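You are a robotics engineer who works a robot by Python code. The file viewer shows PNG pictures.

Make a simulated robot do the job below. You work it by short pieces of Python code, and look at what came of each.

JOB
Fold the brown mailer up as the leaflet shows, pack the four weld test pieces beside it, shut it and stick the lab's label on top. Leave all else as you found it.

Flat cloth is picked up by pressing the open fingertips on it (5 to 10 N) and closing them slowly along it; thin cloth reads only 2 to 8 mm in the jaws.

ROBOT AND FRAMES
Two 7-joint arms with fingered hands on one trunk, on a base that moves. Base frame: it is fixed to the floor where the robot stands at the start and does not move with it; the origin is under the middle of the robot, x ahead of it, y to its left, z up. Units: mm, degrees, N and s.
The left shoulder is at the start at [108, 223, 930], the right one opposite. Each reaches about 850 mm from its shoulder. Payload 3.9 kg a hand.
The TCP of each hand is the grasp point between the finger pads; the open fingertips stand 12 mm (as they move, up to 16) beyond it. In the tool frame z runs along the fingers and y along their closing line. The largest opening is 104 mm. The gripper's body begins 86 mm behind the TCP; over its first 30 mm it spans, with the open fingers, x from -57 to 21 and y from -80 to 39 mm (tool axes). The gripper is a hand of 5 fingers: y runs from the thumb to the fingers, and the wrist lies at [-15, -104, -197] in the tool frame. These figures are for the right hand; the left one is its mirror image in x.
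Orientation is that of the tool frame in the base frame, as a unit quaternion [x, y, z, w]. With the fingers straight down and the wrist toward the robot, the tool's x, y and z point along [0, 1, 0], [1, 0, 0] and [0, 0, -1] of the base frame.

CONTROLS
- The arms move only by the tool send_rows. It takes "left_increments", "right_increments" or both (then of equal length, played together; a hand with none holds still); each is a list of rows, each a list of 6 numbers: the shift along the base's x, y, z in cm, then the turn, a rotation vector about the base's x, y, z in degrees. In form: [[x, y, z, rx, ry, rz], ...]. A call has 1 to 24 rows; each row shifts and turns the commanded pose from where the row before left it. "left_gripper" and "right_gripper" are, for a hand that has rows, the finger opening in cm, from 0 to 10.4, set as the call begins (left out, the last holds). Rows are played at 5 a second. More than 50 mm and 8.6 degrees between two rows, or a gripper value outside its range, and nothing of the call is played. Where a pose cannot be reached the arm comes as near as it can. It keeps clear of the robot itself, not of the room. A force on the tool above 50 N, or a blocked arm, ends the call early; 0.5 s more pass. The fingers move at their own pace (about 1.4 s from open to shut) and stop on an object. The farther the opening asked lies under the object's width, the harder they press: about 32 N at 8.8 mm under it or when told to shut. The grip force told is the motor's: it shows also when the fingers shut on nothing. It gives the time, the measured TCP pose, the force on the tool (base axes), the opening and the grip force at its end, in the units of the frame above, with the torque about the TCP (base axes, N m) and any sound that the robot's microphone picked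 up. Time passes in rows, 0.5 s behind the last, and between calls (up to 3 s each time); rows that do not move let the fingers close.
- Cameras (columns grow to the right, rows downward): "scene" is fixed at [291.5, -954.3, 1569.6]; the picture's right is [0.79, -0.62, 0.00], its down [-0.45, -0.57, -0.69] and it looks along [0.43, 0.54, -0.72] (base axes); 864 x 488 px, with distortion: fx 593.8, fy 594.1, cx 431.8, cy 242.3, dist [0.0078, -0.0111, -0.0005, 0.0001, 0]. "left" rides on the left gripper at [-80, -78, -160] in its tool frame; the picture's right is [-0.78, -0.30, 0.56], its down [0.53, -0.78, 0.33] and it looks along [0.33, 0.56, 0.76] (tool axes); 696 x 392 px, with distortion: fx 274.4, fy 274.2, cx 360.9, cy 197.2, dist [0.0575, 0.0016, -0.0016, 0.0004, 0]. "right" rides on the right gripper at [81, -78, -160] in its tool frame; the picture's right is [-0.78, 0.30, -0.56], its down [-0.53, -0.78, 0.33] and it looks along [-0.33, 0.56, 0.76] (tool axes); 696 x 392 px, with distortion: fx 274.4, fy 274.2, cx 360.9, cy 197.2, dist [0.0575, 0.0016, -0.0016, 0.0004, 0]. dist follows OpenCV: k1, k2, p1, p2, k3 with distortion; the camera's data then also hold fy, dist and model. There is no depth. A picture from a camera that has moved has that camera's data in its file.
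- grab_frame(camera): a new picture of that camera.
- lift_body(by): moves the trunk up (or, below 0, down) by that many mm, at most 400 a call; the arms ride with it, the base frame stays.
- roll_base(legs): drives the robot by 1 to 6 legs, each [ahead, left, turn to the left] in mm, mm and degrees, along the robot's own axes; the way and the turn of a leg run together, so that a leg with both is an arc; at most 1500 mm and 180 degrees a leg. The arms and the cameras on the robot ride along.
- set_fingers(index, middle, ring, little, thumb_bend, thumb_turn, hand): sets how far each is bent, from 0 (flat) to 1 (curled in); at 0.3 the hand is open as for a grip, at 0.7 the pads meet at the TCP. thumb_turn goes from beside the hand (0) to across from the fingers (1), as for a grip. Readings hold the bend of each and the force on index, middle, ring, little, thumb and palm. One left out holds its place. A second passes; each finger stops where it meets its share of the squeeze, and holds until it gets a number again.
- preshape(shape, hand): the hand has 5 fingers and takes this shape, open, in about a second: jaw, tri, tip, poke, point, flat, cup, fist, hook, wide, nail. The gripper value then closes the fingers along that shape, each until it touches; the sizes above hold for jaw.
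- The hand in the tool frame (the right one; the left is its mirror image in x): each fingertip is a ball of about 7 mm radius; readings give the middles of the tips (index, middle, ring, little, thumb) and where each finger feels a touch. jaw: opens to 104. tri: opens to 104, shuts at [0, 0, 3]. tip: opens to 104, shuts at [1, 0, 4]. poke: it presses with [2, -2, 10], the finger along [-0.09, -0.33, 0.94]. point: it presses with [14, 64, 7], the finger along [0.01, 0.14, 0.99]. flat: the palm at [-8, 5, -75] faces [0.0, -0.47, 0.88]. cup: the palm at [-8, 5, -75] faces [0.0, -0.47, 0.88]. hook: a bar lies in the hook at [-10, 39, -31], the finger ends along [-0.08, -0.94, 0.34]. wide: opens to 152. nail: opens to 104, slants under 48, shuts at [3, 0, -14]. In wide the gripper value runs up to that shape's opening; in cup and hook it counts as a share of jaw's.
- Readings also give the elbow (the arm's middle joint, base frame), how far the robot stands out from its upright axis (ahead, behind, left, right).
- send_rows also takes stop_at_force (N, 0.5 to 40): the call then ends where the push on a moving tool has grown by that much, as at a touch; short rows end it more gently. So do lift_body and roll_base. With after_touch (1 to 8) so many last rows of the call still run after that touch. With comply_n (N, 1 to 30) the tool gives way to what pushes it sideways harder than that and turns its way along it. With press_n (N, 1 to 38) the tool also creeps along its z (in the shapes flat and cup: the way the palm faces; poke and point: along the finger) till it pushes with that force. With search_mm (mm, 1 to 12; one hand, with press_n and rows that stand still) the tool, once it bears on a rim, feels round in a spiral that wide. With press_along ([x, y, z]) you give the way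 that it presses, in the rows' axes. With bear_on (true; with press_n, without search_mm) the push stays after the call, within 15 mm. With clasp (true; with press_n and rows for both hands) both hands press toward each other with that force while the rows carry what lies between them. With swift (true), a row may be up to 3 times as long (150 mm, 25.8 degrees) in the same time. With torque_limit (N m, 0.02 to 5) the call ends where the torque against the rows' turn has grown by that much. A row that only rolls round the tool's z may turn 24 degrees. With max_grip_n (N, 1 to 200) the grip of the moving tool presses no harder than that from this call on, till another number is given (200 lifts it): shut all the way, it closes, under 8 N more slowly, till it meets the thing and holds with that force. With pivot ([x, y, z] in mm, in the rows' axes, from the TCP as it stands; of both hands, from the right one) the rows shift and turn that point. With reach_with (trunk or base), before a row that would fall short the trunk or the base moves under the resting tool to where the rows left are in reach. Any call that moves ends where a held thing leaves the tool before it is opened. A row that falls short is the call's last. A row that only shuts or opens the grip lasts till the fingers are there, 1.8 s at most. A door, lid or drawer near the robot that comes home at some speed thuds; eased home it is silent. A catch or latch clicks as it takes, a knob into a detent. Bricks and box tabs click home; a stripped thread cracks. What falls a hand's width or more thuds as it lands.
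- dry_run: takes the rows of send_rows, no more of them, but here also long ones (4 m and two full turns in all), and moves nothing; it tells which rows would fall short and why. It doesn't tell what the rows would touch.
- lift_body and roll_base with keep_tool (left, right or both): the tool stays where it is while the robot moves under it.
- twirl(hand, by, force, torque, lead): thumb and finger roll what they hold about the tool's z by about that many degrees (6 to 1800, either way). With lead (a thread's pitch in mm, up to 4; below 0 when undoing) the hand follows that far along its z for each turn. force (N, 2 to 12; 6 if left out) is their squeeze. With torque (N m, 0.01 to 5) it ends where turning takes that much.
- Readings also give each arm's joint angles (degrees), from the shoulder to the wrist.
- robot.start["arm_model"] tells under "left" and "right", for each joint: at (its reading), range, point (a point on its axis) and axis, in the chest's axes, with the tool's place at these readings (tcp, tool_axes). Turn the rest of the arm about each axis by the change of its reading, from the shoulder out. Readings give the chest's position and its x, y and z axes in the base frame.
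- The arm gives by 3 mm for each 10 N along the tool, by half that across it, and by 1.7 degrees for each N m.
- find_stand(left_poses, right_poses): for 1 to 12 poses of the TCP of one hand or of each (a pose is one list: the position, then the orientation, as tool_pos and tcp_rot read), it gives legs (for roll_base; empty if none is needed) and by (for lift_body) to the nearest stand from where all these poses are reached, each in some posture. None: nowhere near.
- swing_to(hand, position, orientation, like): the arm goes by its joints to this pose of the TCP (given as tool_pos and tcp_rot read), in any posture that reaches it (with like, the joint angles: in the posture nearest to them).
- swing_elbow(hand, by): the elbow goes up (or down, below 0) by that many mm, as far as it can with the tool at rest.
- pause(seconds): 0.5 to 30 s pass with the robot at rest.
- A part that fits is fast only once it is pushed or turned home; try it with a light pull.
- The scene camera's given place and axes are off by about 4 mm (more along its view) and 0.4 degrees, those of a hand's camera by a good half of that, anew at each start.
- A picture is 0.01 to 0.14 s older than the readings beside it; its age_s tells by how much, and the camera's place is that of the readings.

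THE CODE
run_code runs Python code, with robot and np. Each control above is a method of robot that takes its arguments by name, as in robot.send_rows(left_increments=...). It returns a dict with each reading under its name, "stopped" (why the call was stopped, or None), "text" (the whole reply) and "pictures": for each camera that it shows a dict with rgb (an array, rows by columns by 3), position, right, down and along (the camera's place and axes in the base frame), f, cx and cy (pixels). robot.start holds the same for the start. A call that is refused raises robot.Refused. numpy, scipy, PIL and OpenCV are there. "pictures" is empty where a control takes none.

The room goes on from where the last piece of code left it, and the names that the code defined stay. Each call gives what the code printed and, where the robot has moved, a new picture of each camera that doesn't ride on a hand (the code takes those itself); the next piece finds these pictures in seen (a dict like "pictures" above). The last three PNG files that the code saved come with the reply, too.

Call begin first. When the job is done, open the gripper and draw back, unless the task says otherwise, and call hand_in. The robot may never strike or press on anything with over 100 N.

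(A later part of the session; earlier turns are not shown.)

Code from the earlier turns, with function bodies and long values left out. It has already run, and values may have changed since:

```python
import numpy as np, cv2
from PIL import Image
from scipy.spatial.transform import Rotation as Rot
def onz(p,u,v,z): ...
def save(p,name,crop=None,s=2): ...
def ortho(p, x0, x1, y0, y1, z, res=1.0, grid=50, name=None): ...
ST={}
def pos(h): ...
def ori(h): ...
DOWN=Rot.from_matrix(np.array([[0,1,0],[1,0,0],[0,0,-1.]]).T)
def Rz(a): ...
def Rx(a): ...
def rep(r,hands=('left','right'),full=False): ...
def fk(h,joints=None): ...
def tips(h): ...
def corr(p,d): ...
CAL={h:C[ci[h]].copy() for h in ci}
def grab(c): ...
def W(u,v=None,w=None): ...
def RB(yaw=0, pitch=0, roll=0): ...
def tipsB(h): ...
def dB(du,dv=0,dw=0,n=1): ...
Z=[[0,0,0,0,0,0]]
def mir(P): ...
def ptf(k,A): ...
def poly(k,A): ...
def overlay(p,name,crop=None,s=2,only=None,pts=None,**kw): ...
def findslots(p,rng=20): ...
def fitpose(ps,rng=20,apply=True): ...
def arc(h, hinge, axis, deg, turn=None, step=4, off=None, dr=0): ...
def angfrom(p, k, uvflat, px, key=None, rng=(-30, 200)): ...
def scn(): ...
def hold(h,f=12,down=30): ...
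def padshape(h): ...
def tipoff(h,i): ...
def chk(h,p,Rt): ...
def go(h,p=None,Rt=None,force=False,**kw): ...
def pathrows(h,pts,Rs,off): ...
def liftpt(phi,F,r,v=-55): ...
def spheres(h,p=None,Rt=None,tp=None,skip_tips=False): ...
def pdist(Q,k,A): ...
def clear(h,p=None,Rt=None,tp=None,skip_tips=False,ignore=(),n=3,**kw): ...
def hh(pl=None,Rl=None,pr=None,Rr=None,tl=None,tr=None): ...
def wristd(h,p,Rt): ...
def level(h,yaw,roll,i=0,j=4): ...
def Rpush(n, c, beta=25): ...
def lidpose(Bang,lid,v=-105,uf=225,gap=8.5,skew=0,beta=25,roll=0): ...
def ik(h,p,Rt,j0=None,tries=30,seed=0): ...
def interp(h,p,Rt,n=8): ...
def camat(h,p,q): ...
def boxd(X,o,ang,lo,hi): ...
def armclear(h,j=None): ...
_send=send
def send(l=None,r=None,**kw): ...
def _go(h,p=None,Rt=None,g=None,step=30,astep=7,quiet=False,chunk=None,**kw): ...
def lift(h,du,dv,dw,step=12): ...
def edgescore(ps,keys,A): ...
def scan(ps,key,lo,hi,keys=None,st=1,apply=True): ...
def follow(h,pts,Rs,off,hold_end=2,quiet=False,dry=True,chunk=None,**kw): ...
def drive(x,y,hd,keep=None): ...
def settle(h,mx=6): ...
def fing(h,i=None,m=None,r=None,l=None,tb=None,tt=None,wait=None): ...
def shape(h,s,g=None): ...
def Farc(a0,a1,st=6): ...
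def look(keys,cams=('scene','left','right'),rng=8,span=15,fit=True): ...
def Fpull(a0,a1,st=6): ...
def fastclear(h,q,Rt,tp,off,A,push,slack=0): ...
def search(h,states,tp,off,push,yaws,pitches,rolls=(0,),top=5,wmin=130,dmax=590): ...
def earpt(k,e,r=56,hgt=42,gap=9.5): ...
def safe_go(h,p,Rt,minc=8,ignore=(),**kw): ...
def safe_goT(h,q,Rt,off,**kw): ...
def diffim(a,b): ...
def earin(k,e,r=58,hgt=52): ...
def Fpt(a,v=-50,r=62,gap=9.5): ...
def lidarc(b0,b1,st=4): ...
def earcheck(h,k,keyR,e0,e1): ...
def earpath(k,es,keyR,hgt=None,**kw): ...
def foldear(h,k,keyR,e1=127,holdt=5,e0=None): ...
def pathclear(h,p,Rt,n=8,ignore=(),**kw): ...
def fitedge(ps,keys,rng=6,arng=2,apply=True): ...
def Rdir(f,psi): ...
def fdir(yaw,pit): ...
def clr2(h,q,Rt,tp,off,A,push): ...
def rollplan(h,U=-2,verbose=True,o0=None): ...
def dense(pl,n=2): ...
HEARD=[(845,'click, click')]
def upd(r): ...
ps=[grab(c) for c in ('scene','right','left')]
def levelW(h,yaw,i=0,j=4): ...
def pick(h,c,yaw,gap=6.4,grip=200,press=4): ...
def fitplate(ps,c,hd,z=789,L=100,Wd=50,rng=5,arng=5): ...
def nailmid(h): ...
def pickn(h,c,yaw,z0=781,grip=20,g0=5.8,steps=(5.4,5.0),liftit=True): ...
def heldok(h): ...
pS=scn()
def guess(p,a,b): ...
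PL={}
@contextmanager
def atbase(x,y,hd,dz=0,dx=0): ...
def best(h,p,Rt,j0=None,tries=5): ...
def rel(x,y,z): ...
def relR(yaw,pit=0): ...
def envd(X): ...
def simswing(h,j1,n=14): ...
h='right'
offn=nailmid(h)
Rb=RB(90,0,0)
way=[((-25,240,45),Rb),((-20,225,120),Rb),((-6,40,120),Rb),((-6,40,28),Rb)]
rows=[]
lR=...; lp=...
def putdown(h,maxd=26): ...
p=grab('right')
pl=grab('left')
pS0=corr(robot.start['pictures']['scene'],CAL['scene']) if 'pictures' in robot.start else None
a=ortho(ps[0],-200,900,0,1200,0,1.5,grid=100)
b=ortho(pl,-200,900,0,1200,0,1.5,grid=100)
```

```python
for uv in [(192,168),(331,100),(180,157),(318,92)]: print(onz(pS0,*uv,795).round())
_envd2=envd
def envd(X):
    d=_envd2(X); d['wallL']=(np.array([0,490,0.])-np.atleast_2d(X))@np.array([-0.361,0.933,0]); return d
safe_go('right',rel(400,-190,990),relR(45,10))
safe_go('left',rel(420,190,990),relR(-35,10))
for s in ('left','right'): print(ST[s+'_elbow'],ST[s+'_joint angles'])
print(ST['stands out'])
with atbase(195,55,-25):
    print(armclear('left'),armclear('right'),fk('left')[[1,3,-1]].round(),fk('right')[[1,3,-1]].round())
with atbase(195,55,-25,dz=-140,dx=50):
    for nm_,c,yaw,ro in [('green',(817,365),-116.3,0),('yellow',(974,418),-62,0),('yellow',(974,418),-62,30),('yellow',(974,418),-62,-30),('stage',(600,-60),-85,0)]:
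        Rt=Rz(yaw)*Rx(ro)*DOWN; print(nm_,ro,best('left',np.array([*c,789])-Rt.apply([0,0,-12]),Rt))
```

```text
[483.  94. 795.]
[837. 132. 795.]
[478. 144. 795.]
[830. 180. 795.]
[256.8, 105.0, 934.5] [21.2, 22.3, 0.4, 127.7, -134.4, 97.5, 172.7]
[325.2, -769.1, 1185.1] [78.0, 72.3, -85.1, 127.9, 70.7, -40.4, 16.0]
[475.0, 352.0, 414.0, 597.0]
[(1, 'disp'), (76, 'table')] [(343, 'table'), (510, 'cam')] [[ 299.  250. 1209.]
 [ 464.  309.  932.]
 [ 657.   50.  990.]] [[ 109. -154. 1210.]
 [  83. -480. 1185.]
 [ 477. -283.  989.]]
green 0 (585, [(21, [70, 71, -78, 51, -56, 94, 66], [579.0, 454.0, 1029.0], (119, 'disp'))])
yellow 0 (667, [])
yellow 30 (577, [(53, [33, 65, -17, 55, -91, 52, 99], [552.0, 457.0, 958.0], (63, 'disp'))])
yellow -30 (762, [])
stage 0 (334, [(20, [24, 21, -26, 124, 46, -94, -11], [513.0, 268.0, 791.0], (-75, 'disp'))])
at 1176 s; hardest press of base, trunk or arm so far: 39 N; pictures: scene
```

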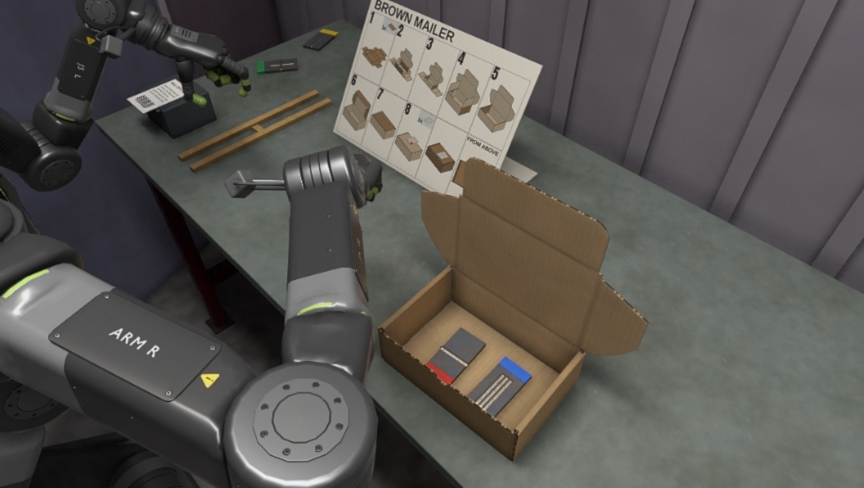

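```python
safe_go('left',rel(490,200,1000),relR(-45,5))
r=upd(robot.swing_elbow(hand='left',by=220)); print(ST['left_elbow'],ST['left_joint angles'],ST['stands out'],r['text'].split('\n')[-3:])
for b,dz,dx in [((205,15,-25),-100,35),((205,15,-25),-150,52),((210,25,-20),-120,42)]:
  with atbase(*b):
    print(b,armclear('left'),armclear('right'),fk('left')[[1,3,-1]].round().tolist(),fk('right')[[1,3,-1]].round().tolist())
  with atbase(*b,dz=dz,dx=dx):
    for nm_,c,yaw,ro in [('green',(817,365),-116.3,0),('green',(817,365),-116.3,20),('yellow',(974,418),-62,35),('mid',(760,320),-85,0),('stage',(620,-30),-85,0)]:
        Rt=Rz(yaw)*Rx(ro)*DOWN; print('   ',nm_,ro,wristd('left',np.array([*c,789])-Rt.apply([0,0,-12]),Rt))
```

```text
[295.0, 203.0, 1040.1] [42.4, 43.8, -25.5, 106.8, -112.0, 79.1, 171.9] [546.0, 352.0, 524.0, 597.0] ['chest axes: [[0.9959, 0.0891, -0.0183], [-0.0891, 0.996, 0.0002], [0.0182, 0.0015, 0.9998]]', 'hardest press of base, trunk or arm so far: 39 N', 'stops so far: 3']
(205, 15, -25) [(109, 'disp'), (184, 'table')] [(343, 'table'), (476, 'cam')] [[310.0, 209.0, 1210.0], [561.0, 334.0, 1040.0], [733.0, -8.0, 1001.0]] [[120.0, -194.0, 1211.0], [94.0, -520.0, 1186.0], [489.0, -323.0, 990.0]]
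    green 0 609
    green 20 574
    yellow 35 592
    mid 0 501
    stage 0 337
(205, 15, -25) [(109, 'disp'), (184, 'table')] [(343, 'table'), (476, 'cam')] [[310.0, 209.0, 1210.0], [561.0, 334.0, 1040.0], [733.0, -8.0, 1001.0]] [[120.0, -194.0, 1211.0], [94.0, -520.0, 1186.0], [489.0, -323.0, 990.0]]
    green 0 589
    green 20 554
    yellow 35 570
    mid 0 481
    stage 0 304
(210, 25, -20) [(110, 'disp'), (184, 'table')] [(334, 'table'), (463, 'cam')] [[298.0, 228.0, 1210.0], [537.0, 374.0, 1040.0], [738.0, 49.0, 1001.0]] [[143.0, -191.0, 1211.0], [146.0, -518.0, 1186.0], [522.0, -287.0, 990.0]]
    green 0 601
    green 20 564
    yellow 35 582
    mid 0 492
    stage 0 341
at 1178 s; hardest press of base, trunk or arm so far: 39 N; pictures: scene
```

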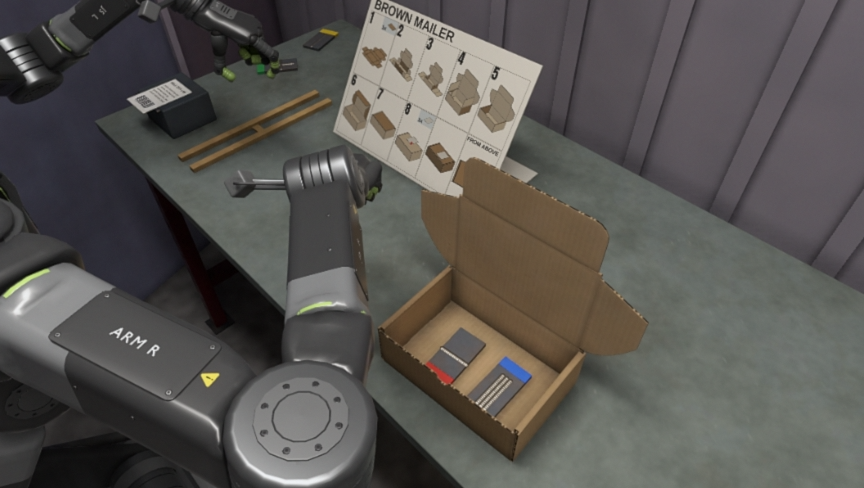

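```python
safe_go('left',rel(470,190,1000),relR(-75,0))
if ST['left_elbow'][2]<1120: r=upd(robot.swing_elbow(hand='left',by=float(1140-ST['left_elbow'][2])))
print(ST['left_elbow'],ST['left_joint angles'],ST['stands out'])
ok=True
for b in [(149,-250,-20),(180,-110,-20),(210,25,-20)]:
    with atbase(*b):
        c=armclear('left'); print(b,c,armclear('right'),fk('left')[[3,-1]].round().tolist()); ok&=c[0][0]>70
if ok:
    drive(180,-110,-20)
```

```text
[322.6, 237.5, 1136.7] [68.7, 52.5, -60.9, 96.7, -81.0, 72.0, 143.4] [538.0, 353.0, 549.0, 597.0]
(149, -250, -20) [(228, 'disp'), (268, 'leaflet')] [(331, 'cam'), (357, 'table')] [[510.0, 118.0, 1135.0], [653.0, -231.0, 999.0]]
(180, -110, -20) [(204, 'disp'), (223, 'leaflet')] [(342, 'table'), (385, 'cam')] [[541.0, 258.0, 1135.0], [684.0, -91.0, 999.0]]
(210, 25, -20) [(206, 'disp'), (208, 'leaflet')] [(333, 'table'), (466, 'cam')] [[571.0, 393.0, 1135.0], [714.0, 44.0, 999.0]]
t=1185 stopped=None
  left pos [688.2 -95.  998.7] F [ 0.1  0.2 -0.3] gap 58.7 gf 0.1 ff [0.1, 0.1, 0.0, 0.0, 0.0, 0.0]
  right pos [ 493.5 -425.6  987.2] F [-0.1  0.3 -0.3] gap 58.8 gf 0.0 ff [0.0, 0.1, 0.1, 0.0, 0.1, 0.1]
  TEXT: hardest press of base, trunk or arm so far: 39 N | stops so far: 3
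[177.2, -113.4, -20.7] [(206, 'disp'), (220, 'leaflet')] [(344, 'table'), (383, 'cam')]
at 1185 s; hardest press of base, trunk or arm so far: 39 N; pictures: scene
```

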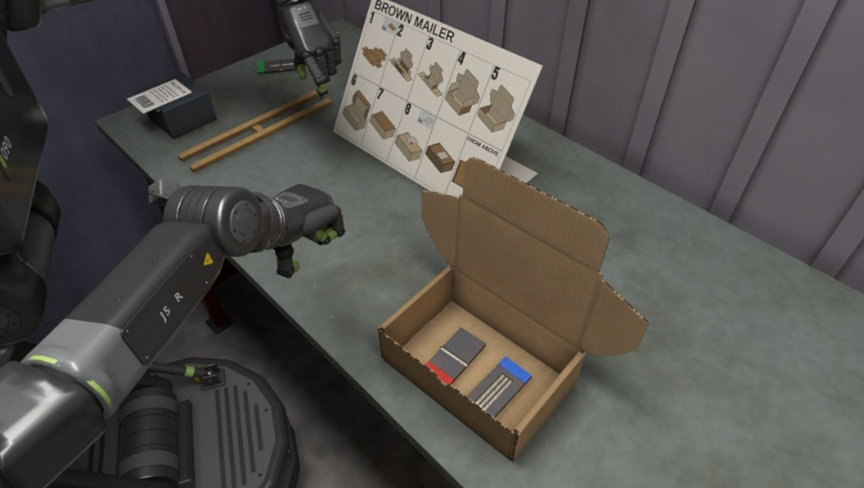

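```python
drive(208,22,-20.7)
h='left'
safe_go(h,[730,290,930],Rz(-100)*DOWN,step=20); print(ST['left_elbow'],ST['left_joint angles'],armclear(h))
p=grab('left'); save(p,'l.png')
```

```text
t=1186 stopped=None
  left pos [719.   41.5 998.4] F [ 0.2 -0.2  0. ] gap 58.7 gf 0.1 ff [0.0, 0.0, 0.1, 0.0, 0.1, 0.0]
  right pos [ 525.  -288.7  989.4] F [-0.2  0.7  0.1] gap 58.8 gf 0.0 ff [0.0, 0.0, 0.1, 0.0, 0.0, 0.1]
  TEXT: hardest press of base, trunk or arm so far: 39 N | stops so far: 3
[207.8, 22.4, -20.3] [(204, 'leaflet'), (206, 'disp')] [(334, 'table'), (465, 'cam')]
[479.2, 496.6, 1163.2] [50.7, 77.8, -55.7, 84.6, -60.7, 75.6, 98.4] [(88, 'wallL'), (246, 'disp')]
at 1191 s; hardest press of base, trunk or arm so far: 39 N; pictures: scene, l.png
```

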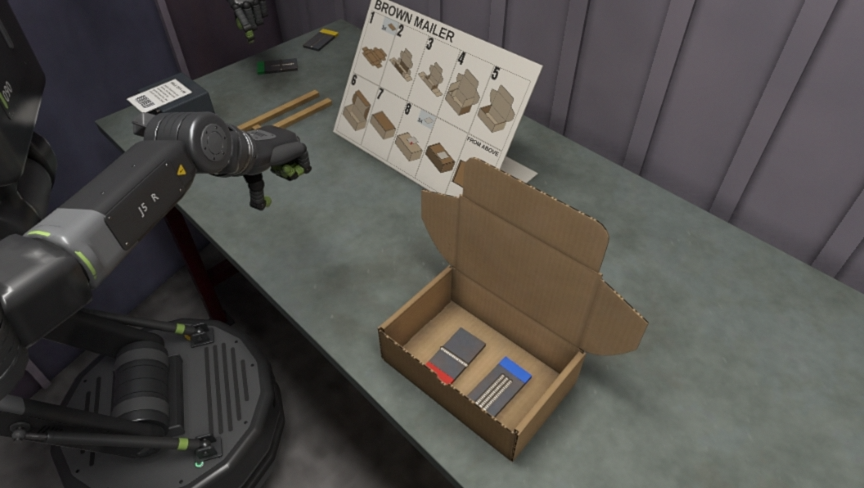

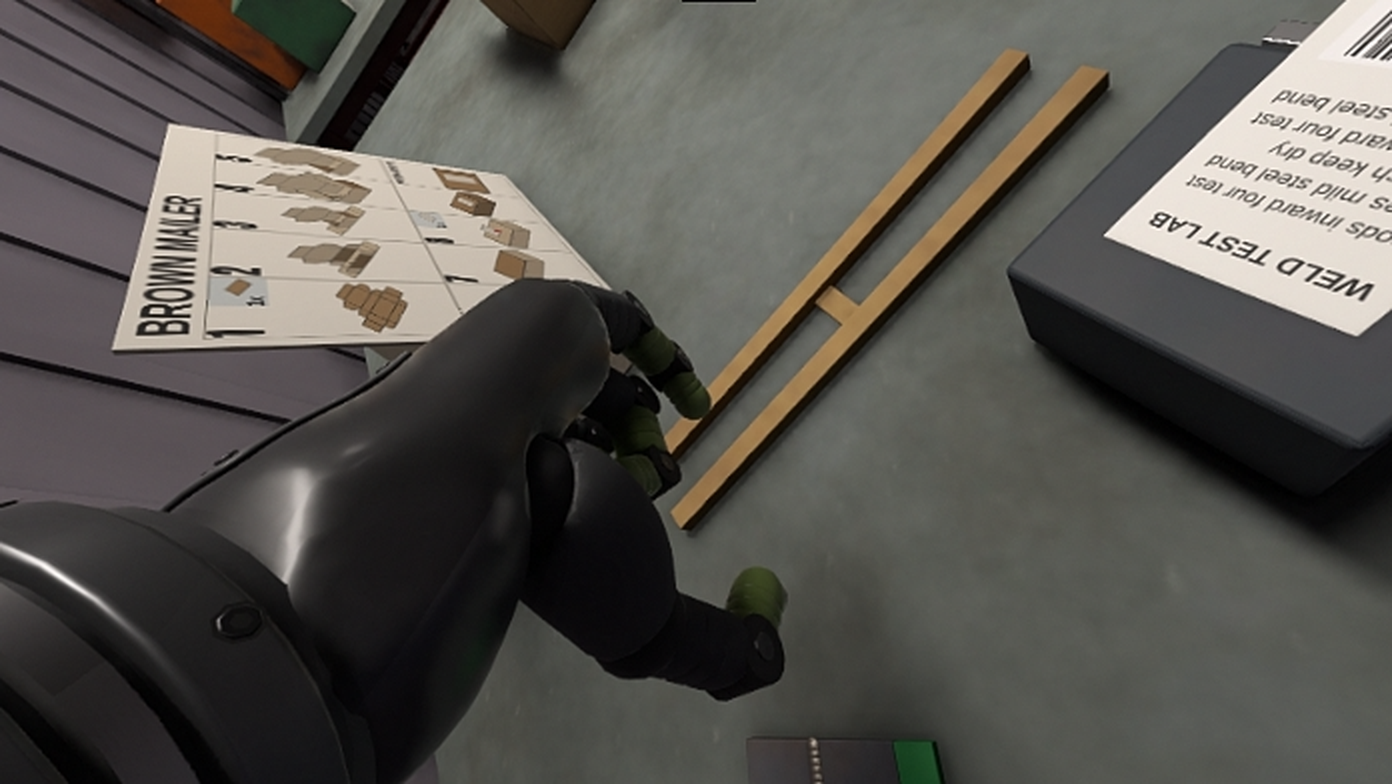

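```python
Rg=Rz(-116.3)*DOWN
safe_go('right',pos('right')+[30,10,-30],ori('right'))
print(wristd(h,np.array([800,375,880.]),Rg))
safe_go(h,[800,375,880],Rg,step=15); print(ST['left_elbow'],ST['left_joint angles'],armclear(h))
for i in range(2):
    r=upd(robot.lift_body(by=-70,keep_tool='both')); rep(r); print(ST['chest position'],ST['left_elbow'],armclear('left'),armclear('right'),wristd(h,np.array([817,365,777.]),Rg))
    if armclear('left')[0][0]<70: break
p=grab('left'); x=fitplate([p],(817,365),-26.3); save(p,'l.png')
```

```text
620
[565.4, 400.9, 1127.4] [65.2, 54.3, -59.7, 28.7, -74.3, 102.6, 56.5] [(199, 'disp'), (212, 'wallL')]
t=1198 stopped=None
  left pos [800.6 374.9 879.4] F [-0.2  0.4 -0.5] gap 58.7 gf 0.2 ff [0.0, 0.1, 0.0, 0.0, 0.1, 0.1]
  right pos [ 553.2 -279.9  958.6] F [-0.1  0.7  0.1] gap 58.8 gf 0.1 ff [0.1, 0.0, 0.1, 0.0, 0.0, 0.0]
  TEXT: hardest press of base, trunk or arm so far: 39 N | stops so far: 3
[201.5, 26.8, 1140.0] [559.8, 436.6, 1084.6] [(163, 'disp'), (176, 'wallL')] [(301, 'table'), (474, 'leaflet')] 627
t=1200 stopped=None
  left pos [800.7 374.7 879.9] F [-0.5 -0.1 -0.4] gap 58.7 gf 0.1 ff [0.0, 0.0, 0.0, 0.0, 0.0, 0.1]
  right pos [ 554.8 -279.2  959.1] F [-0.5  0.5 -0.4] gap 58.8 gf 0.1 ff [0.0, 0.1, 0.0, 0.0, 0.0, 0.0]
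  TEXT: hardest press of base, trunk or arm so far: 39 N | stops so far: 3
[223.7, 18.3, 1067.3] [561.0, 451.5, 1031.9] [(122, 'disp'), (161, 'wallL')] [(298, 'table'), (475, 'leaflet')] 595
plate [817.  375.3 -26.7] score 0.87
at 1200 s; hardest press of base, trunk or arm so far: 39 N; pictures: scene, f.png, l.png
```

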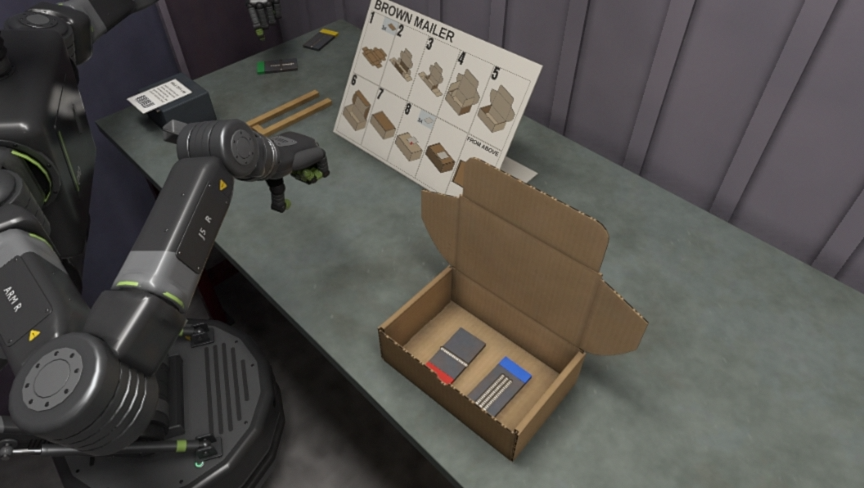

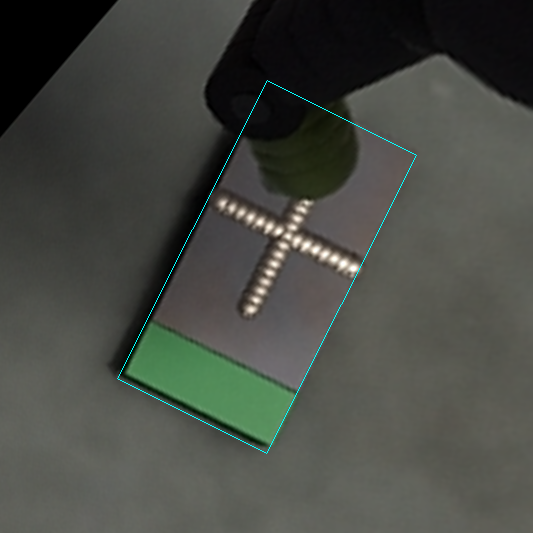

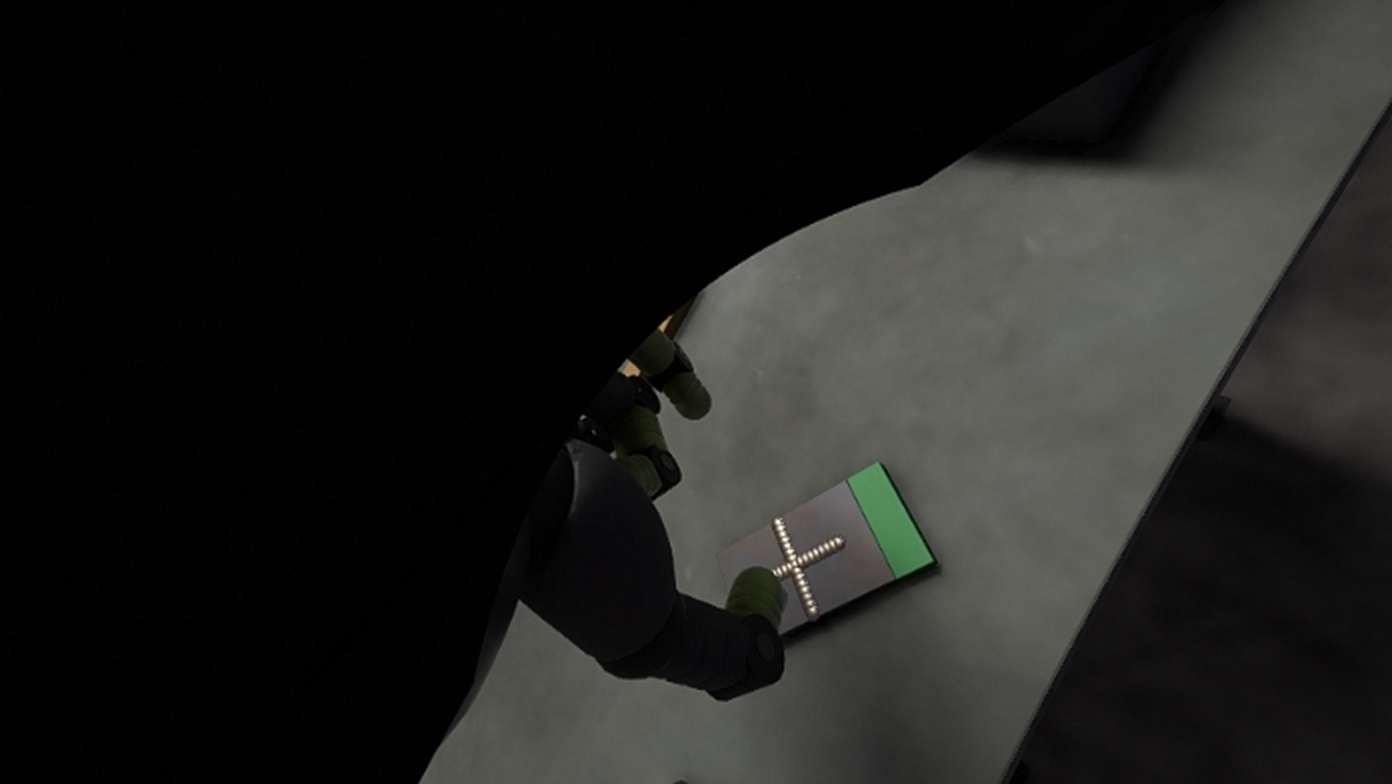

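```python
Rg=Rz(-116.7)*DOWN
print(chk(h,np.array([819,373.5,775.]),Rg)[:150])
pickn('left',(819,373.5),-116.7,grip=26)
print(ST['left_joint angles'],ST['left_elbow'],armclear(h))
save(grab('left'),'l.png')
```

```text
every row is in reach
left fingertips at the last pose, as now bent (base frame): [[802.0, 341.0, 781.0], [828.0, 373.0, 822.0], [844.0, 369.0, 830.0]
touch True [[801.3, 340.9, 790.2], [832.9, 405.5, 791.9]]
5.4 53.9 [[803.2, 343.2, 788.0], [833.1, 405.0, 788.5]] [0.4, -0.3, 4.7] [3.8, 0.1, 0.0, 0.0, 1.2, 0.1]
5.0 51.9 [[803.5, 348.6, 788.2], [830.1, 402.3, 788.9]] [1.7, 1.0, 4.9] [8.0, 0.1, 0.0, 0.1, 8.3, 0.0]
t=1216 stopped=None
  left pos [817.8 373.8 775.4] F [-0.8 -0.5  5. ] gap 50.9 gf 26.2 ff [24.2, 0.1, 0.0, 0.1, 22.8, 0.0]
  TEXT: left joints allow a turn about the tool's z of: [260.0, -90.0] | hardest press of base, trunk or arm so far: 39 N | stops so far: 3
[[803.5, 348.4, 788.0], [829.8, 401.3, 789.0]] [[-1.4, 29.1, -12.7], [-1.5, -30.0, -13.5]] [[-0.7, 25.6, -10.6], None, None, None, [-0.1, -24.9, -10.5]]
t=1218 stopped=None
  left pos [817.  373.5 785.7] F [ 1.1  0.9 -4.1] gap 51.0 gf 26.8 ff [20.4, 0.1, 0.0, 0.0, 20.0, 0.1]
  TEXT: left joints allow a turn about the tool's z of: [260.0, -90.0] | hardest press of base, trunk or arm so far: 39 N | stops so far: 3
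[0.21, 0.11, -2.75] [[802.7, 348.1, 798.4], [830.5, 400.5, 797.4]] [[-1.4, 29.1, -12.7], [0.0, -30.2, -11.7]] [[0.4, 25.5, -11.3], None, None, None, [-0.6, -25.8, -10.8]]
[72.2, 64.3, -57.4, 45.1, -70.7, 104.7, 65.4] [571.5, 432.2, 999.4] [(85, 'disp'), (143, 'table')]
at 1218 s; hardest press of base, trunk or arm so far: 39 N; pictures: scene, l.png
```

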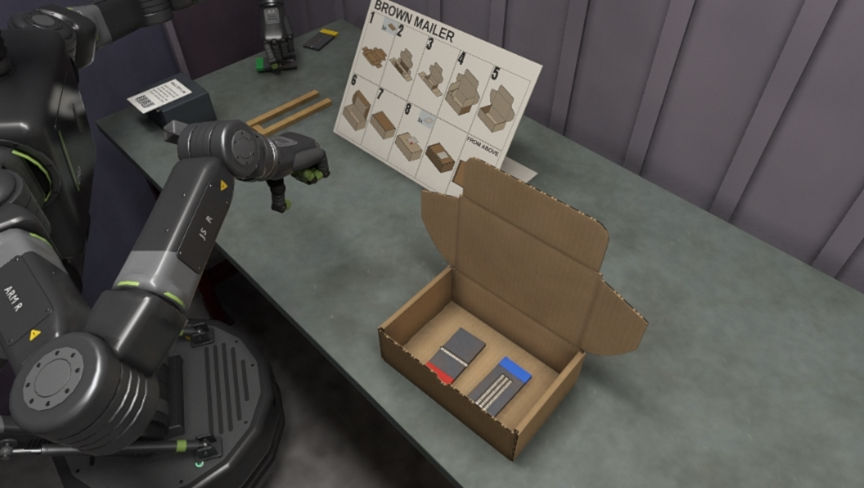

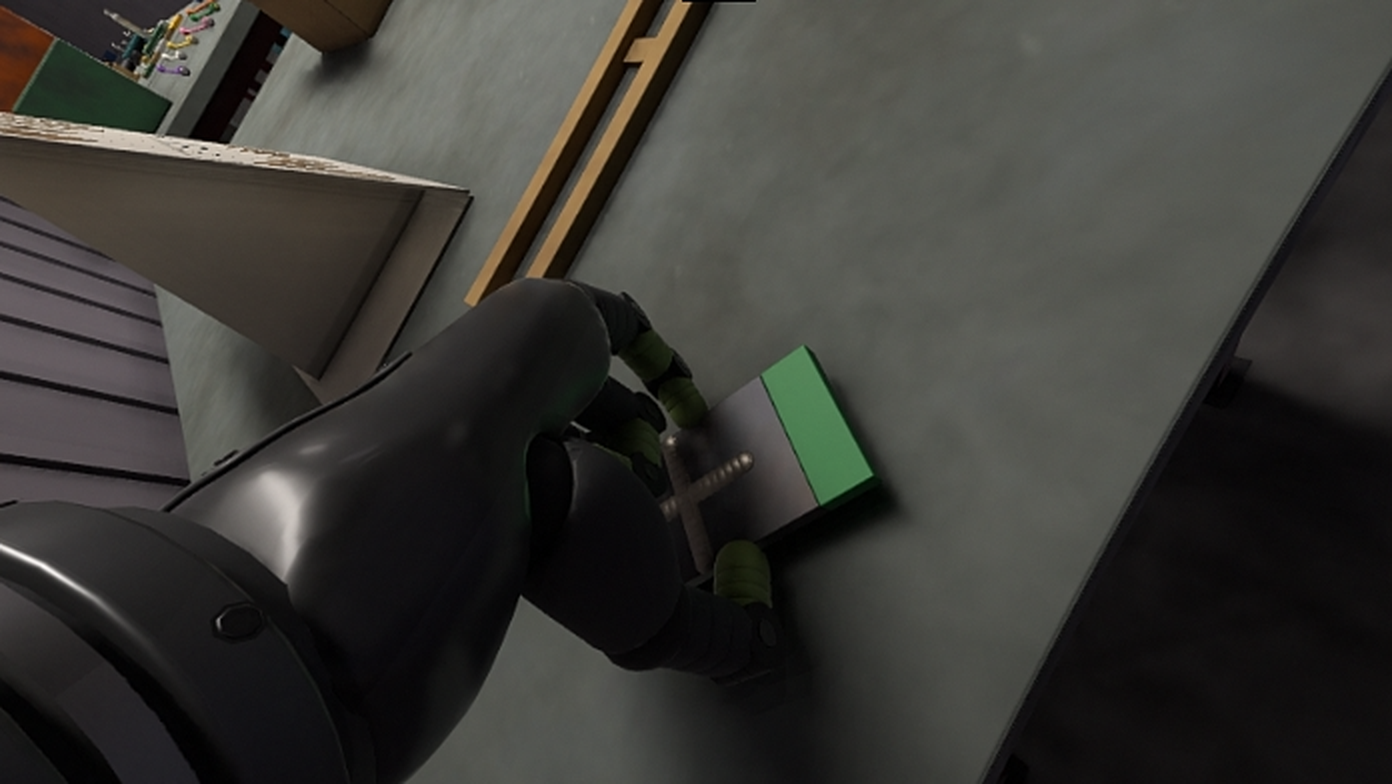

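```python
def carry(h,way,step=9):
    offn=nailmid(h)
    for c,yaw in way:
        Rt=Rz(yaw)*DOWN
        safe_go(h,np.array(c,float)-Rt.apply(offn),Rt,step=step,astep=2.5,minc=5,chunk=6); heldok(h); print(ST[h+'_joint angles'],ST[h+'_elbow'],armclear(h))
def setdown(h,maxd=45):
    n=int(maxd/2); r=send(**{h[0]:[[0,0,-.2,0,0,0]]*n},stop_at_force=3.5,quiet=True)
    if not r['stopped']: raise RuntimeError('no touch')
    r=send(**{h[0]:Z*6},press_n=3,press_along=[0,0,-1],quiet=True); print(tips(h)[[0,4]].round(1).tolist(),r[h+'_force'])
    send(**{h[0]:dB(0,0,4,3)+Z*3,h[0]+'g':5.9},max_grip_n=200,quiet=True); print(ST[h+'_force'],ST[h+'_finger forces'])
    lift(h,0,0,30,step=10)
carry('left',[((812,368,825),-114),((760,260,828),-90),((700,100,828),-85),((670,-30,825),-85),((655,-140,815),-85)])
setdown('left')
p=grab('left'); PL['green']=fitplate([p],(656,-140),5,rng=6,arng=6)
```

```text
touch [0.1, 25.9, -10.5] [-0.8, -25.6, -11.5] gap 51.0 F [0.3, 0.1, -2.9]
[73.1, 67.1, -56.2, 50.9, -69.0, 104.6, 72.3] [564.4, 441.5, 1012.0] [(99, 'disp'), (152, 'table')]
  touch [2.0, 24.1, -8.4] [1.8, -26.3, -3.1] gap 52.1 F [0.2, -1.1, -3.2]
[60.6, 82.0, -55.2, 92.9, -61.6, 70.1, 112.6] [504.2, 493.9, 1032.0] [(99, 'wallL'), (132, 'disp')]
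  touch [0.2, 24.7, -8.2] [1.4, -25.5, -4.4] gap 52.7 F [0.2, 0.4, -3.2]
[63.4, 70.9, -57.1, 115.5, -84.4, 60.3, 152.9] [543.3, 462.3, 999.3] [(88, 'disp'), (143, 'table')]
  (arm clearance left (63, 'disp') )
  (arm clearance left (37, 'disp') )
Traceback (most recent call last):
  File "code65", line 9, in safe_go
    return go(h,p,Rt,quiet=True,**kw)
  File "code31", line 12, in go
    res=_go(h,p,Rt,**kw)
  File "code51", line 19, in _go
    res=send(**{h[0]:rows[i:i+n],h[0]+'g':g},quiet=quiet or not last,**kw); i+=n
  File "code51", line 6, in send
    if 'leant' in res['text']: raise RuntimeError('LEANT '+res['text'].split('\n')[-3])
                               ^^^^^^^^^^^^^^^^^^^^^^^^^^^^^^^^^^^^^^^^^^^^^^^^^^^^^^^^
RuntimeError: LEANT chest axes: [[0.9264, -0.3445, -0.152], [0.3486, 0.9373, -0.0001], [0.1425, -0.0529, 0.9884]]
at 1234 s; hardest press of base, trunk or arm so far: 39 N; pictures: scene
```

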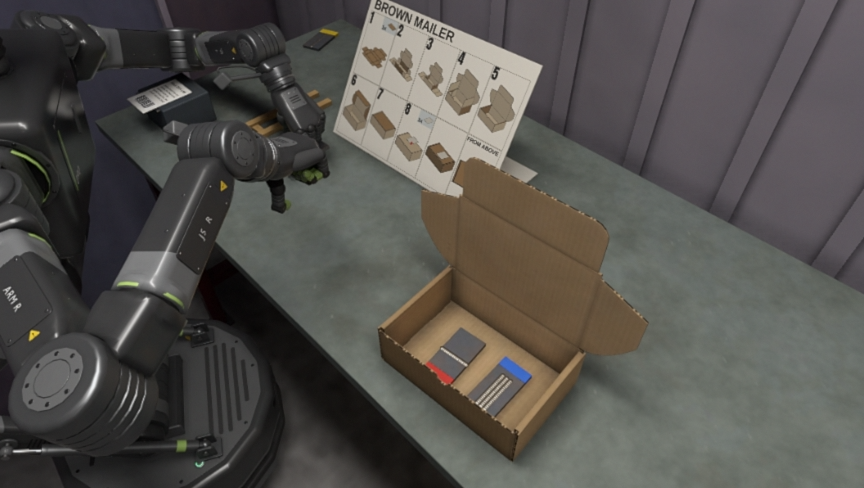

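```python
t=ST['text']; print([l for l in t.split('\n') if not l.startswith(('right_','chest'))])
print(fk('left').round(), armclear('left'))
p=scn()
a=np.array(Image.fromarray(p['rgb']).crop((90,20,290,170)).resize((1000,750),Image.LANCZOS)); b=np.array(Image.fromarray(pS['rgb']).crop((90,20,290,170)).resize((1000,750),Image.LANCZOS))
Image.fromarray(np.hstack([a,b])).save('o.png'); save(grab('left'),'l.png')
```

```text
['clock: 1234.0', 'left_tool_pos: [673.1, -29.1, 814.5]', 'left_tcp_rot: [0.999, 0.047, -0.001, -0.002]', 'left_force: [-0.2, -0.7, -2.6]', 'left_ft_torque: [0.02, -0.02, 0.0]', 'left_finger_gap: 52.7', 'left_gripper_force: 26.0', 'left_shape: nail', 'left_bend: [0.61, 1.0, 1.0, 1.0, 0.4, 1.0]', 'left_finger forces: [19.5, 0.0, 0.0, 0.1, 19.8, 0.0]', 'left_fingertips: [[-1.2, 29.2, -11.9], [9.3, -2.0, -59.2], [25.7, -4.1, -64.5], [36.6, -5.8, -70.7], [-1.1, -29.1, -11.8]]', 'left_touch: [[0.9, 25.3, -8.4], -, -, -, [2.1, -25.7, -3.9]]', 'left_joint angles: [57.9, 44.4, -48.0, 115.6, -107.0, 74.1, 172.5]', 'left_elbow: [592.2, 350.3, 913.1]', "left joints allow a turn about the tool's z of: [350.0, 0.0]", 'the left forearm leant on something, up to 14 N', 'trunk travel left (down, up): [-185.0, 207.0]', 'robot x, y, heading: [207.9, 22.5, -20.3]', 'stands out: [519.0, 420.0, 520.0, 592.0]', 'hardest press of base, trunk or arm so far: 39 N', 'stops so far: 3']
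[[ 312.  151. 1063.]
 [ 336.  216. 1063.]
 [ 410.  262. 1017.]
 [ 594.  353.  913.]
 [ 633.  266.  940.]
 [ 676.   79. 1013.]
 [ 679.   46.  969.]
 [ 670.  -26.  816.]] [(-18, 'disp'), (57, 'table')]
at 1234 s; hardest press of base, trunk or arm so far: 39 N; pictures: o.png, l.png
```

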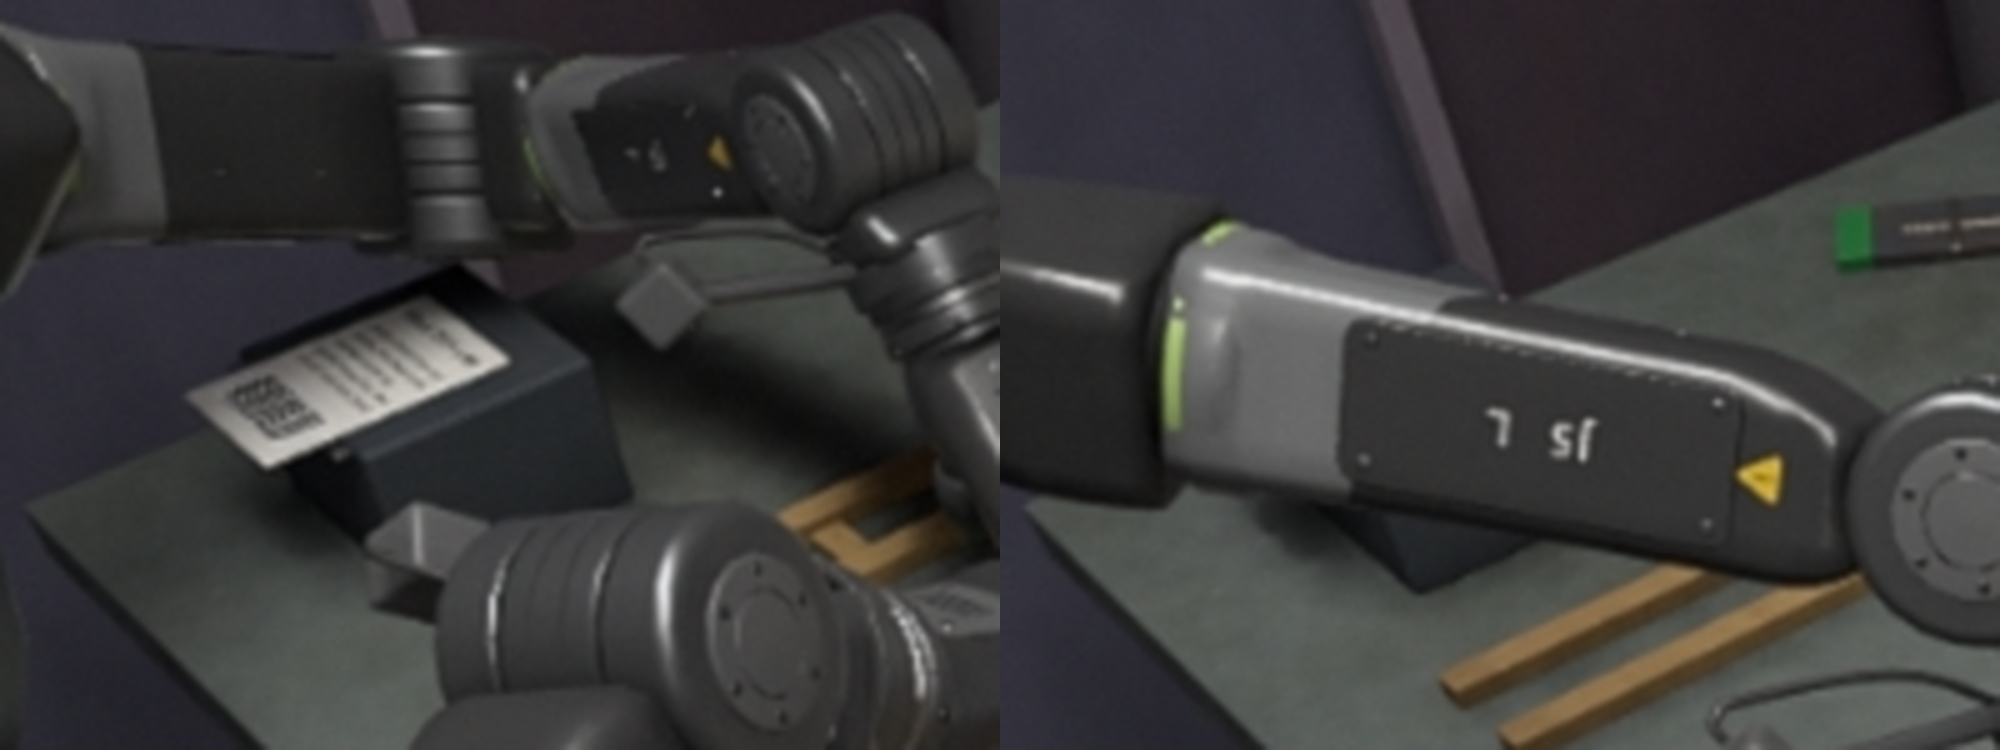

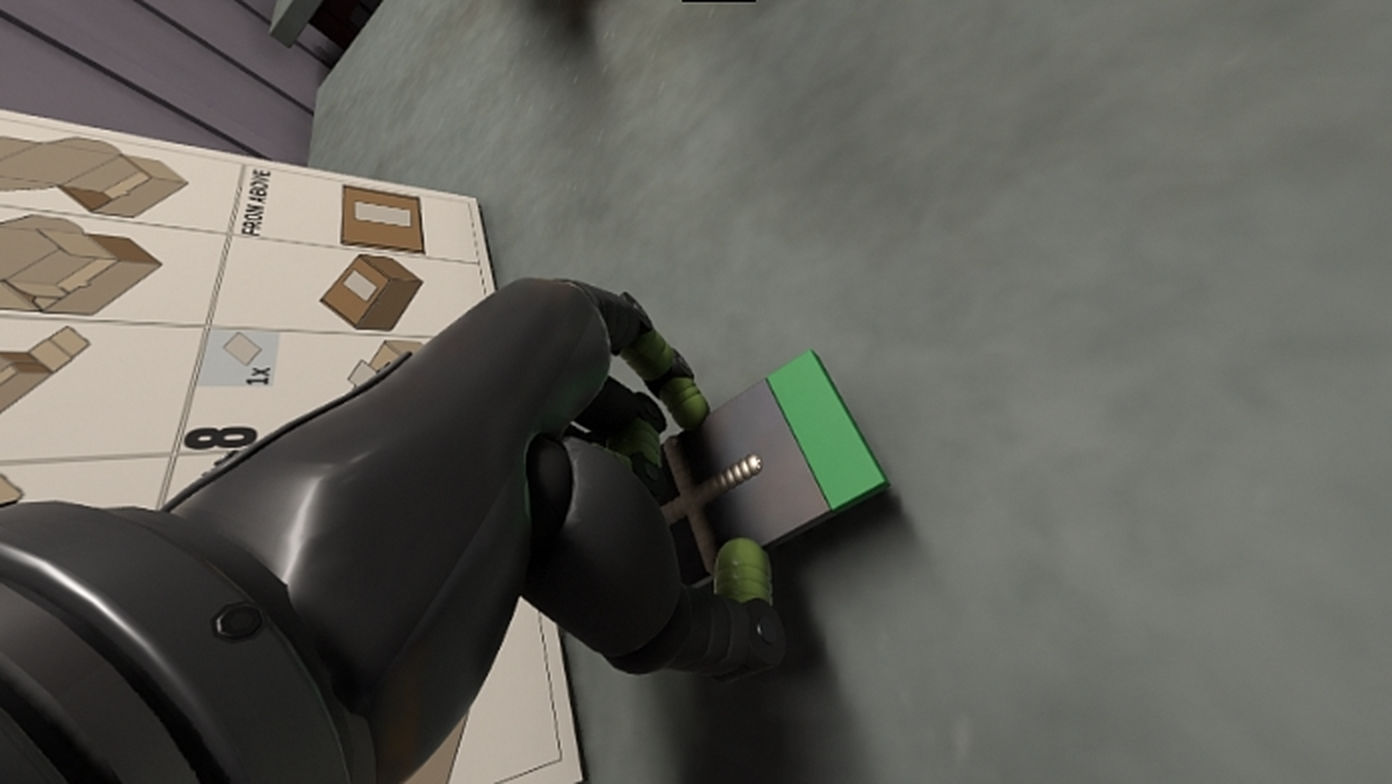

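```python
r=upd(robot.lift_body(by=45)); rep(r,['left'],True); print(armclear('left')); heldok('left')
```

```text
t=1235 stopped=the arm was blocked (left forearm on something outside, left, 0.85 m up); the commanded pose is now the measured one
  left pos [674.3 -28.1 813.6] F [ 0.2 -0.5 -3. ] gap 52.7 gf 26.1 ff [19.3, 0.0, 0.1, 0.1, 19.8, 0.0]
    q [0.999, 0.046, 0.0, -0.003] elbow [593.7, 348.9, 911.9] joints [57.5, 44.5, -47.6, 115.5, -107.1, 74.2, 172.2]
  TEXT: the left forearm leant on something, up to 36 N | hardest press of base, trunk or arm so far: 39 N | stops so far: 4 | stopped: the arm was blocked (left forearm on something outside, left, 0.85 m up); the commanded pose is now the measured one
[(-18, 'disp'), (57, 'table')]
  touch [1.0, 24.2, -8.3] [1.3, -25.0, -4.5] gap 52.7 F [0.2, -0.5, -3.0]
at 1235 s; hardest press of base, trunk or arm so far: 39 N; pictures: scene
```

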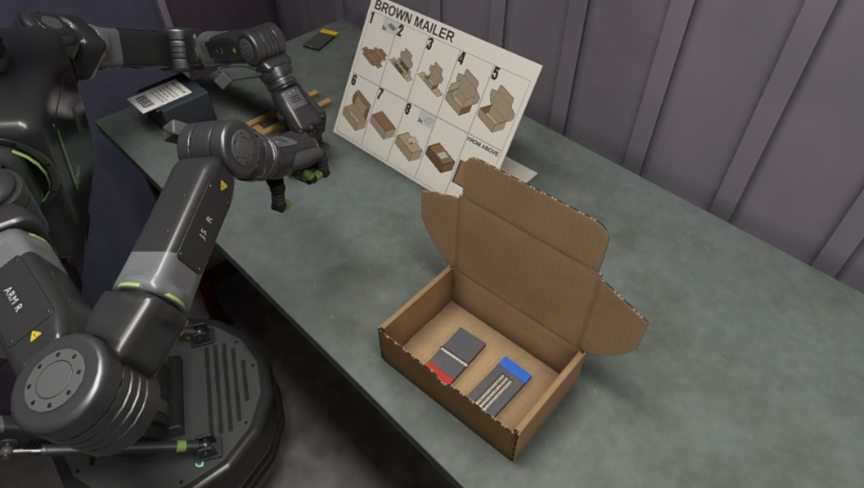

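```python
def fkT(h,j):
    m=robot.start['arm_model'][h]; F=fk(h,j); M=Rot.identity()
    for i in range(7): M=M*Rot.from_rotvec(np.array(m['axis'][i])*np.radians(j[i]-m['at'][i]))
    return F,Rot.from_matrix(np.array(ST['chest axes']).T)*M*Rot.from_matrix(np.array(m['tool_axes']).T)
def jac(h,j):
    F0,R0=fkT(h,j); J=[];E=[]
    for i in range(7):
        jj=np.array(j,float); jj[i]+=.2; F,R_=fkT(h,jj); J.append(np.r_[F[-1]-F0[-1],(R_*R0.inv()).as_rotvec(degrees=True)]/.2); E.append((F[3]-F0[3])/.2)
    return np.array(J).T,np.array(E).T
j=np.array(ST['left_joint angles']); J,E=jac('left',j)
for nm_,d in [('+x',[10,0,0,0,0,0]),('+y',[0,10,0,0,0,0]),('+z',[0,0,10,0,0,0]),('yaw-5',[0,0,0,0,0,-5]),('rx5',[0,0,0,5,0,0]),('ry5',[0,0,0,0,5,0])]:
    dq=np.linalg.pinv(J)@d; dq6=np.linalg.solve(J[:,:6],d); print(nm_,'minnorm dq7 %.1f'%dq[6],'elbow',(E@dq).round(1),' | j7 fixed elbow',(E[:,:6]@dq6).round(1))
n=np.linalg.svd(J)[2][-1]; print('null',n.round(2),(E@n).round(2))
```

```text
+x minnorm dq7 -1.7 elbow [ 1.7 -2.1  1. ]  | j7 fixed elbow [ 9.9  9.4 25.5]
+y minnorm dq7 -0.8 elbow [-3.9  9.5  2.1]  | j7 fixed elbow [-0.1 14.9 13.5]
+z minnorm dq7 0.6 elbow [ 3.  -1.4  3.8]  | j7 fixed elbow [-0.1 -5.7 -5.4]
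yaw-5 minnorm dq7 -6.3 elbow [ 1.9 -2.2  1.2]  | j7 fixed elbow [32.4 41.1 93.3]
rx5 minnorm dq7 2.3 elbow [ 11.2 -15.2   5.2]  | j7 fixed elbow [  0.  -31.  -28.5]
ry5 minnorm dq7 -1.1 elbow [ 2.3 -4.4 -0. ]  | j7 fixed elbow [ 7.9  3.5 16.7]
null [ 0.5  0.3 -0.6 -0.   0.2 -0.5  0.1] [0.7 1.  2.1]
at 1235 s; hardest press of base, trunk or arm so far: 39 N; pictures: none, as the robot has not moved
```

```python
r=_send(l=[[0.1,0.4,0,0,0,-1.5]]*4); print(ST['left_elbow'],ST['left_joint angles'],armclear('left')); heldok('left')
```

```text
t=1236 stopped=None
  left pos [678.2 -12.5 814.5] F [ 0.1  0.  -3.3] gap 52.7 gf 25.5 ff [19.4, 0.0, 0.0, 0.1, 19.7, 0.1]
  TEXT: left joints allow a turn about the tool's z of: [340.0, -40.0] | the left forearm leant on something, up to 7 N | hardest press of base, trunk or arm so far: 39 N | stops so far: 4
[591.4, 358.5, 919.9] [57.4, 46.4, -46.5, 113.3, -100.9, 74.7, 163.0] [(-13, 'disp'), (62, 'table')]
  touch [1.2, 25.3, -8.2] [2.3, -24.7, -4.0] gap 52.7 F [0.1, 0.0, -3.3]
at 1236 s; hardest press of base, trunk or arm so far: 39 N; pictures: scene
```

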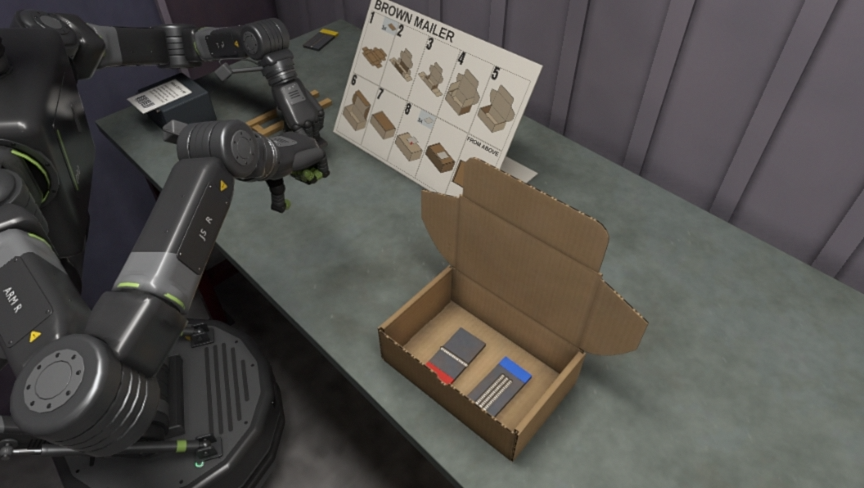

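```python
r=_send(l=[[0,0.3,0,0,0,-2]]*6); print(ST['left_elbow'],ST['left_joint angles'],armclear('left'))
r=upd(robot.swing_elbow(hand='left',by=150)); rep(r,['left'],True); print(armclear('left')); heldok('left')
p=scn(); ref=ps[0]
a=np.array(Image.fromarray(p['rgb']).crop((90,40,290,170)).resize((1000,650),Image.LANCZOS)); b=np.array(Image.fromarray(ref['rgb']).crop((90,40,290,170)).resize((1000,650),Image.LANCZOS))
Image.fromarray(np.hstack([a,b])).save('o.png')
```

```text
t=1238 stopped=None
  left pos [676.7   5.  815.4] F [ 0.   0.8 -3.1] gap 52.7 gf 26.2 ff [19.4, 0.0, 0.1, 0.0, 19.6, 0.0]
  TEXT: left joints allow a turn about the tool's z of: [330.0, -20.0] | hardest press of base, trunk or arm so far: 39 N | stops so far: 4
[590.4, 364.4, 922.9] [57.7, 47.5, -45.6, 109.8, -91.8, 77.9, 147.0] [(-9, 'disp'), (66, 'table')]
t=1240 stopped=None
  left pos [676.6   5.1 815. ] F [-0.7  0.9 -3. ] gap 52.7 gf 25.9 ff [19.2, 0.0, 0.0, 0.0, 19.6, 0.0]
    q [0.994, -0.11, 0.001, -0.002] elbow [618.3, 384.9, 1072.1] joints [101.6, 55.5, -103.0, 109.9, -70.0, 48.2, 141.8]
  TEXT: hardest press of base, trunk or arm so far: 39 N | stops so far: 4
[(130, 'leaflet'), (139, 'disp')]
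  touch [0.9, 24.8, -8.4] [2.2, -25.0, -4.1] gap 52.7 F [-0.7, 0.9, -3.0]
at 1239 s; hardest press of base, trunk or arm so far: 39 N; pictures: scene, o.png
```

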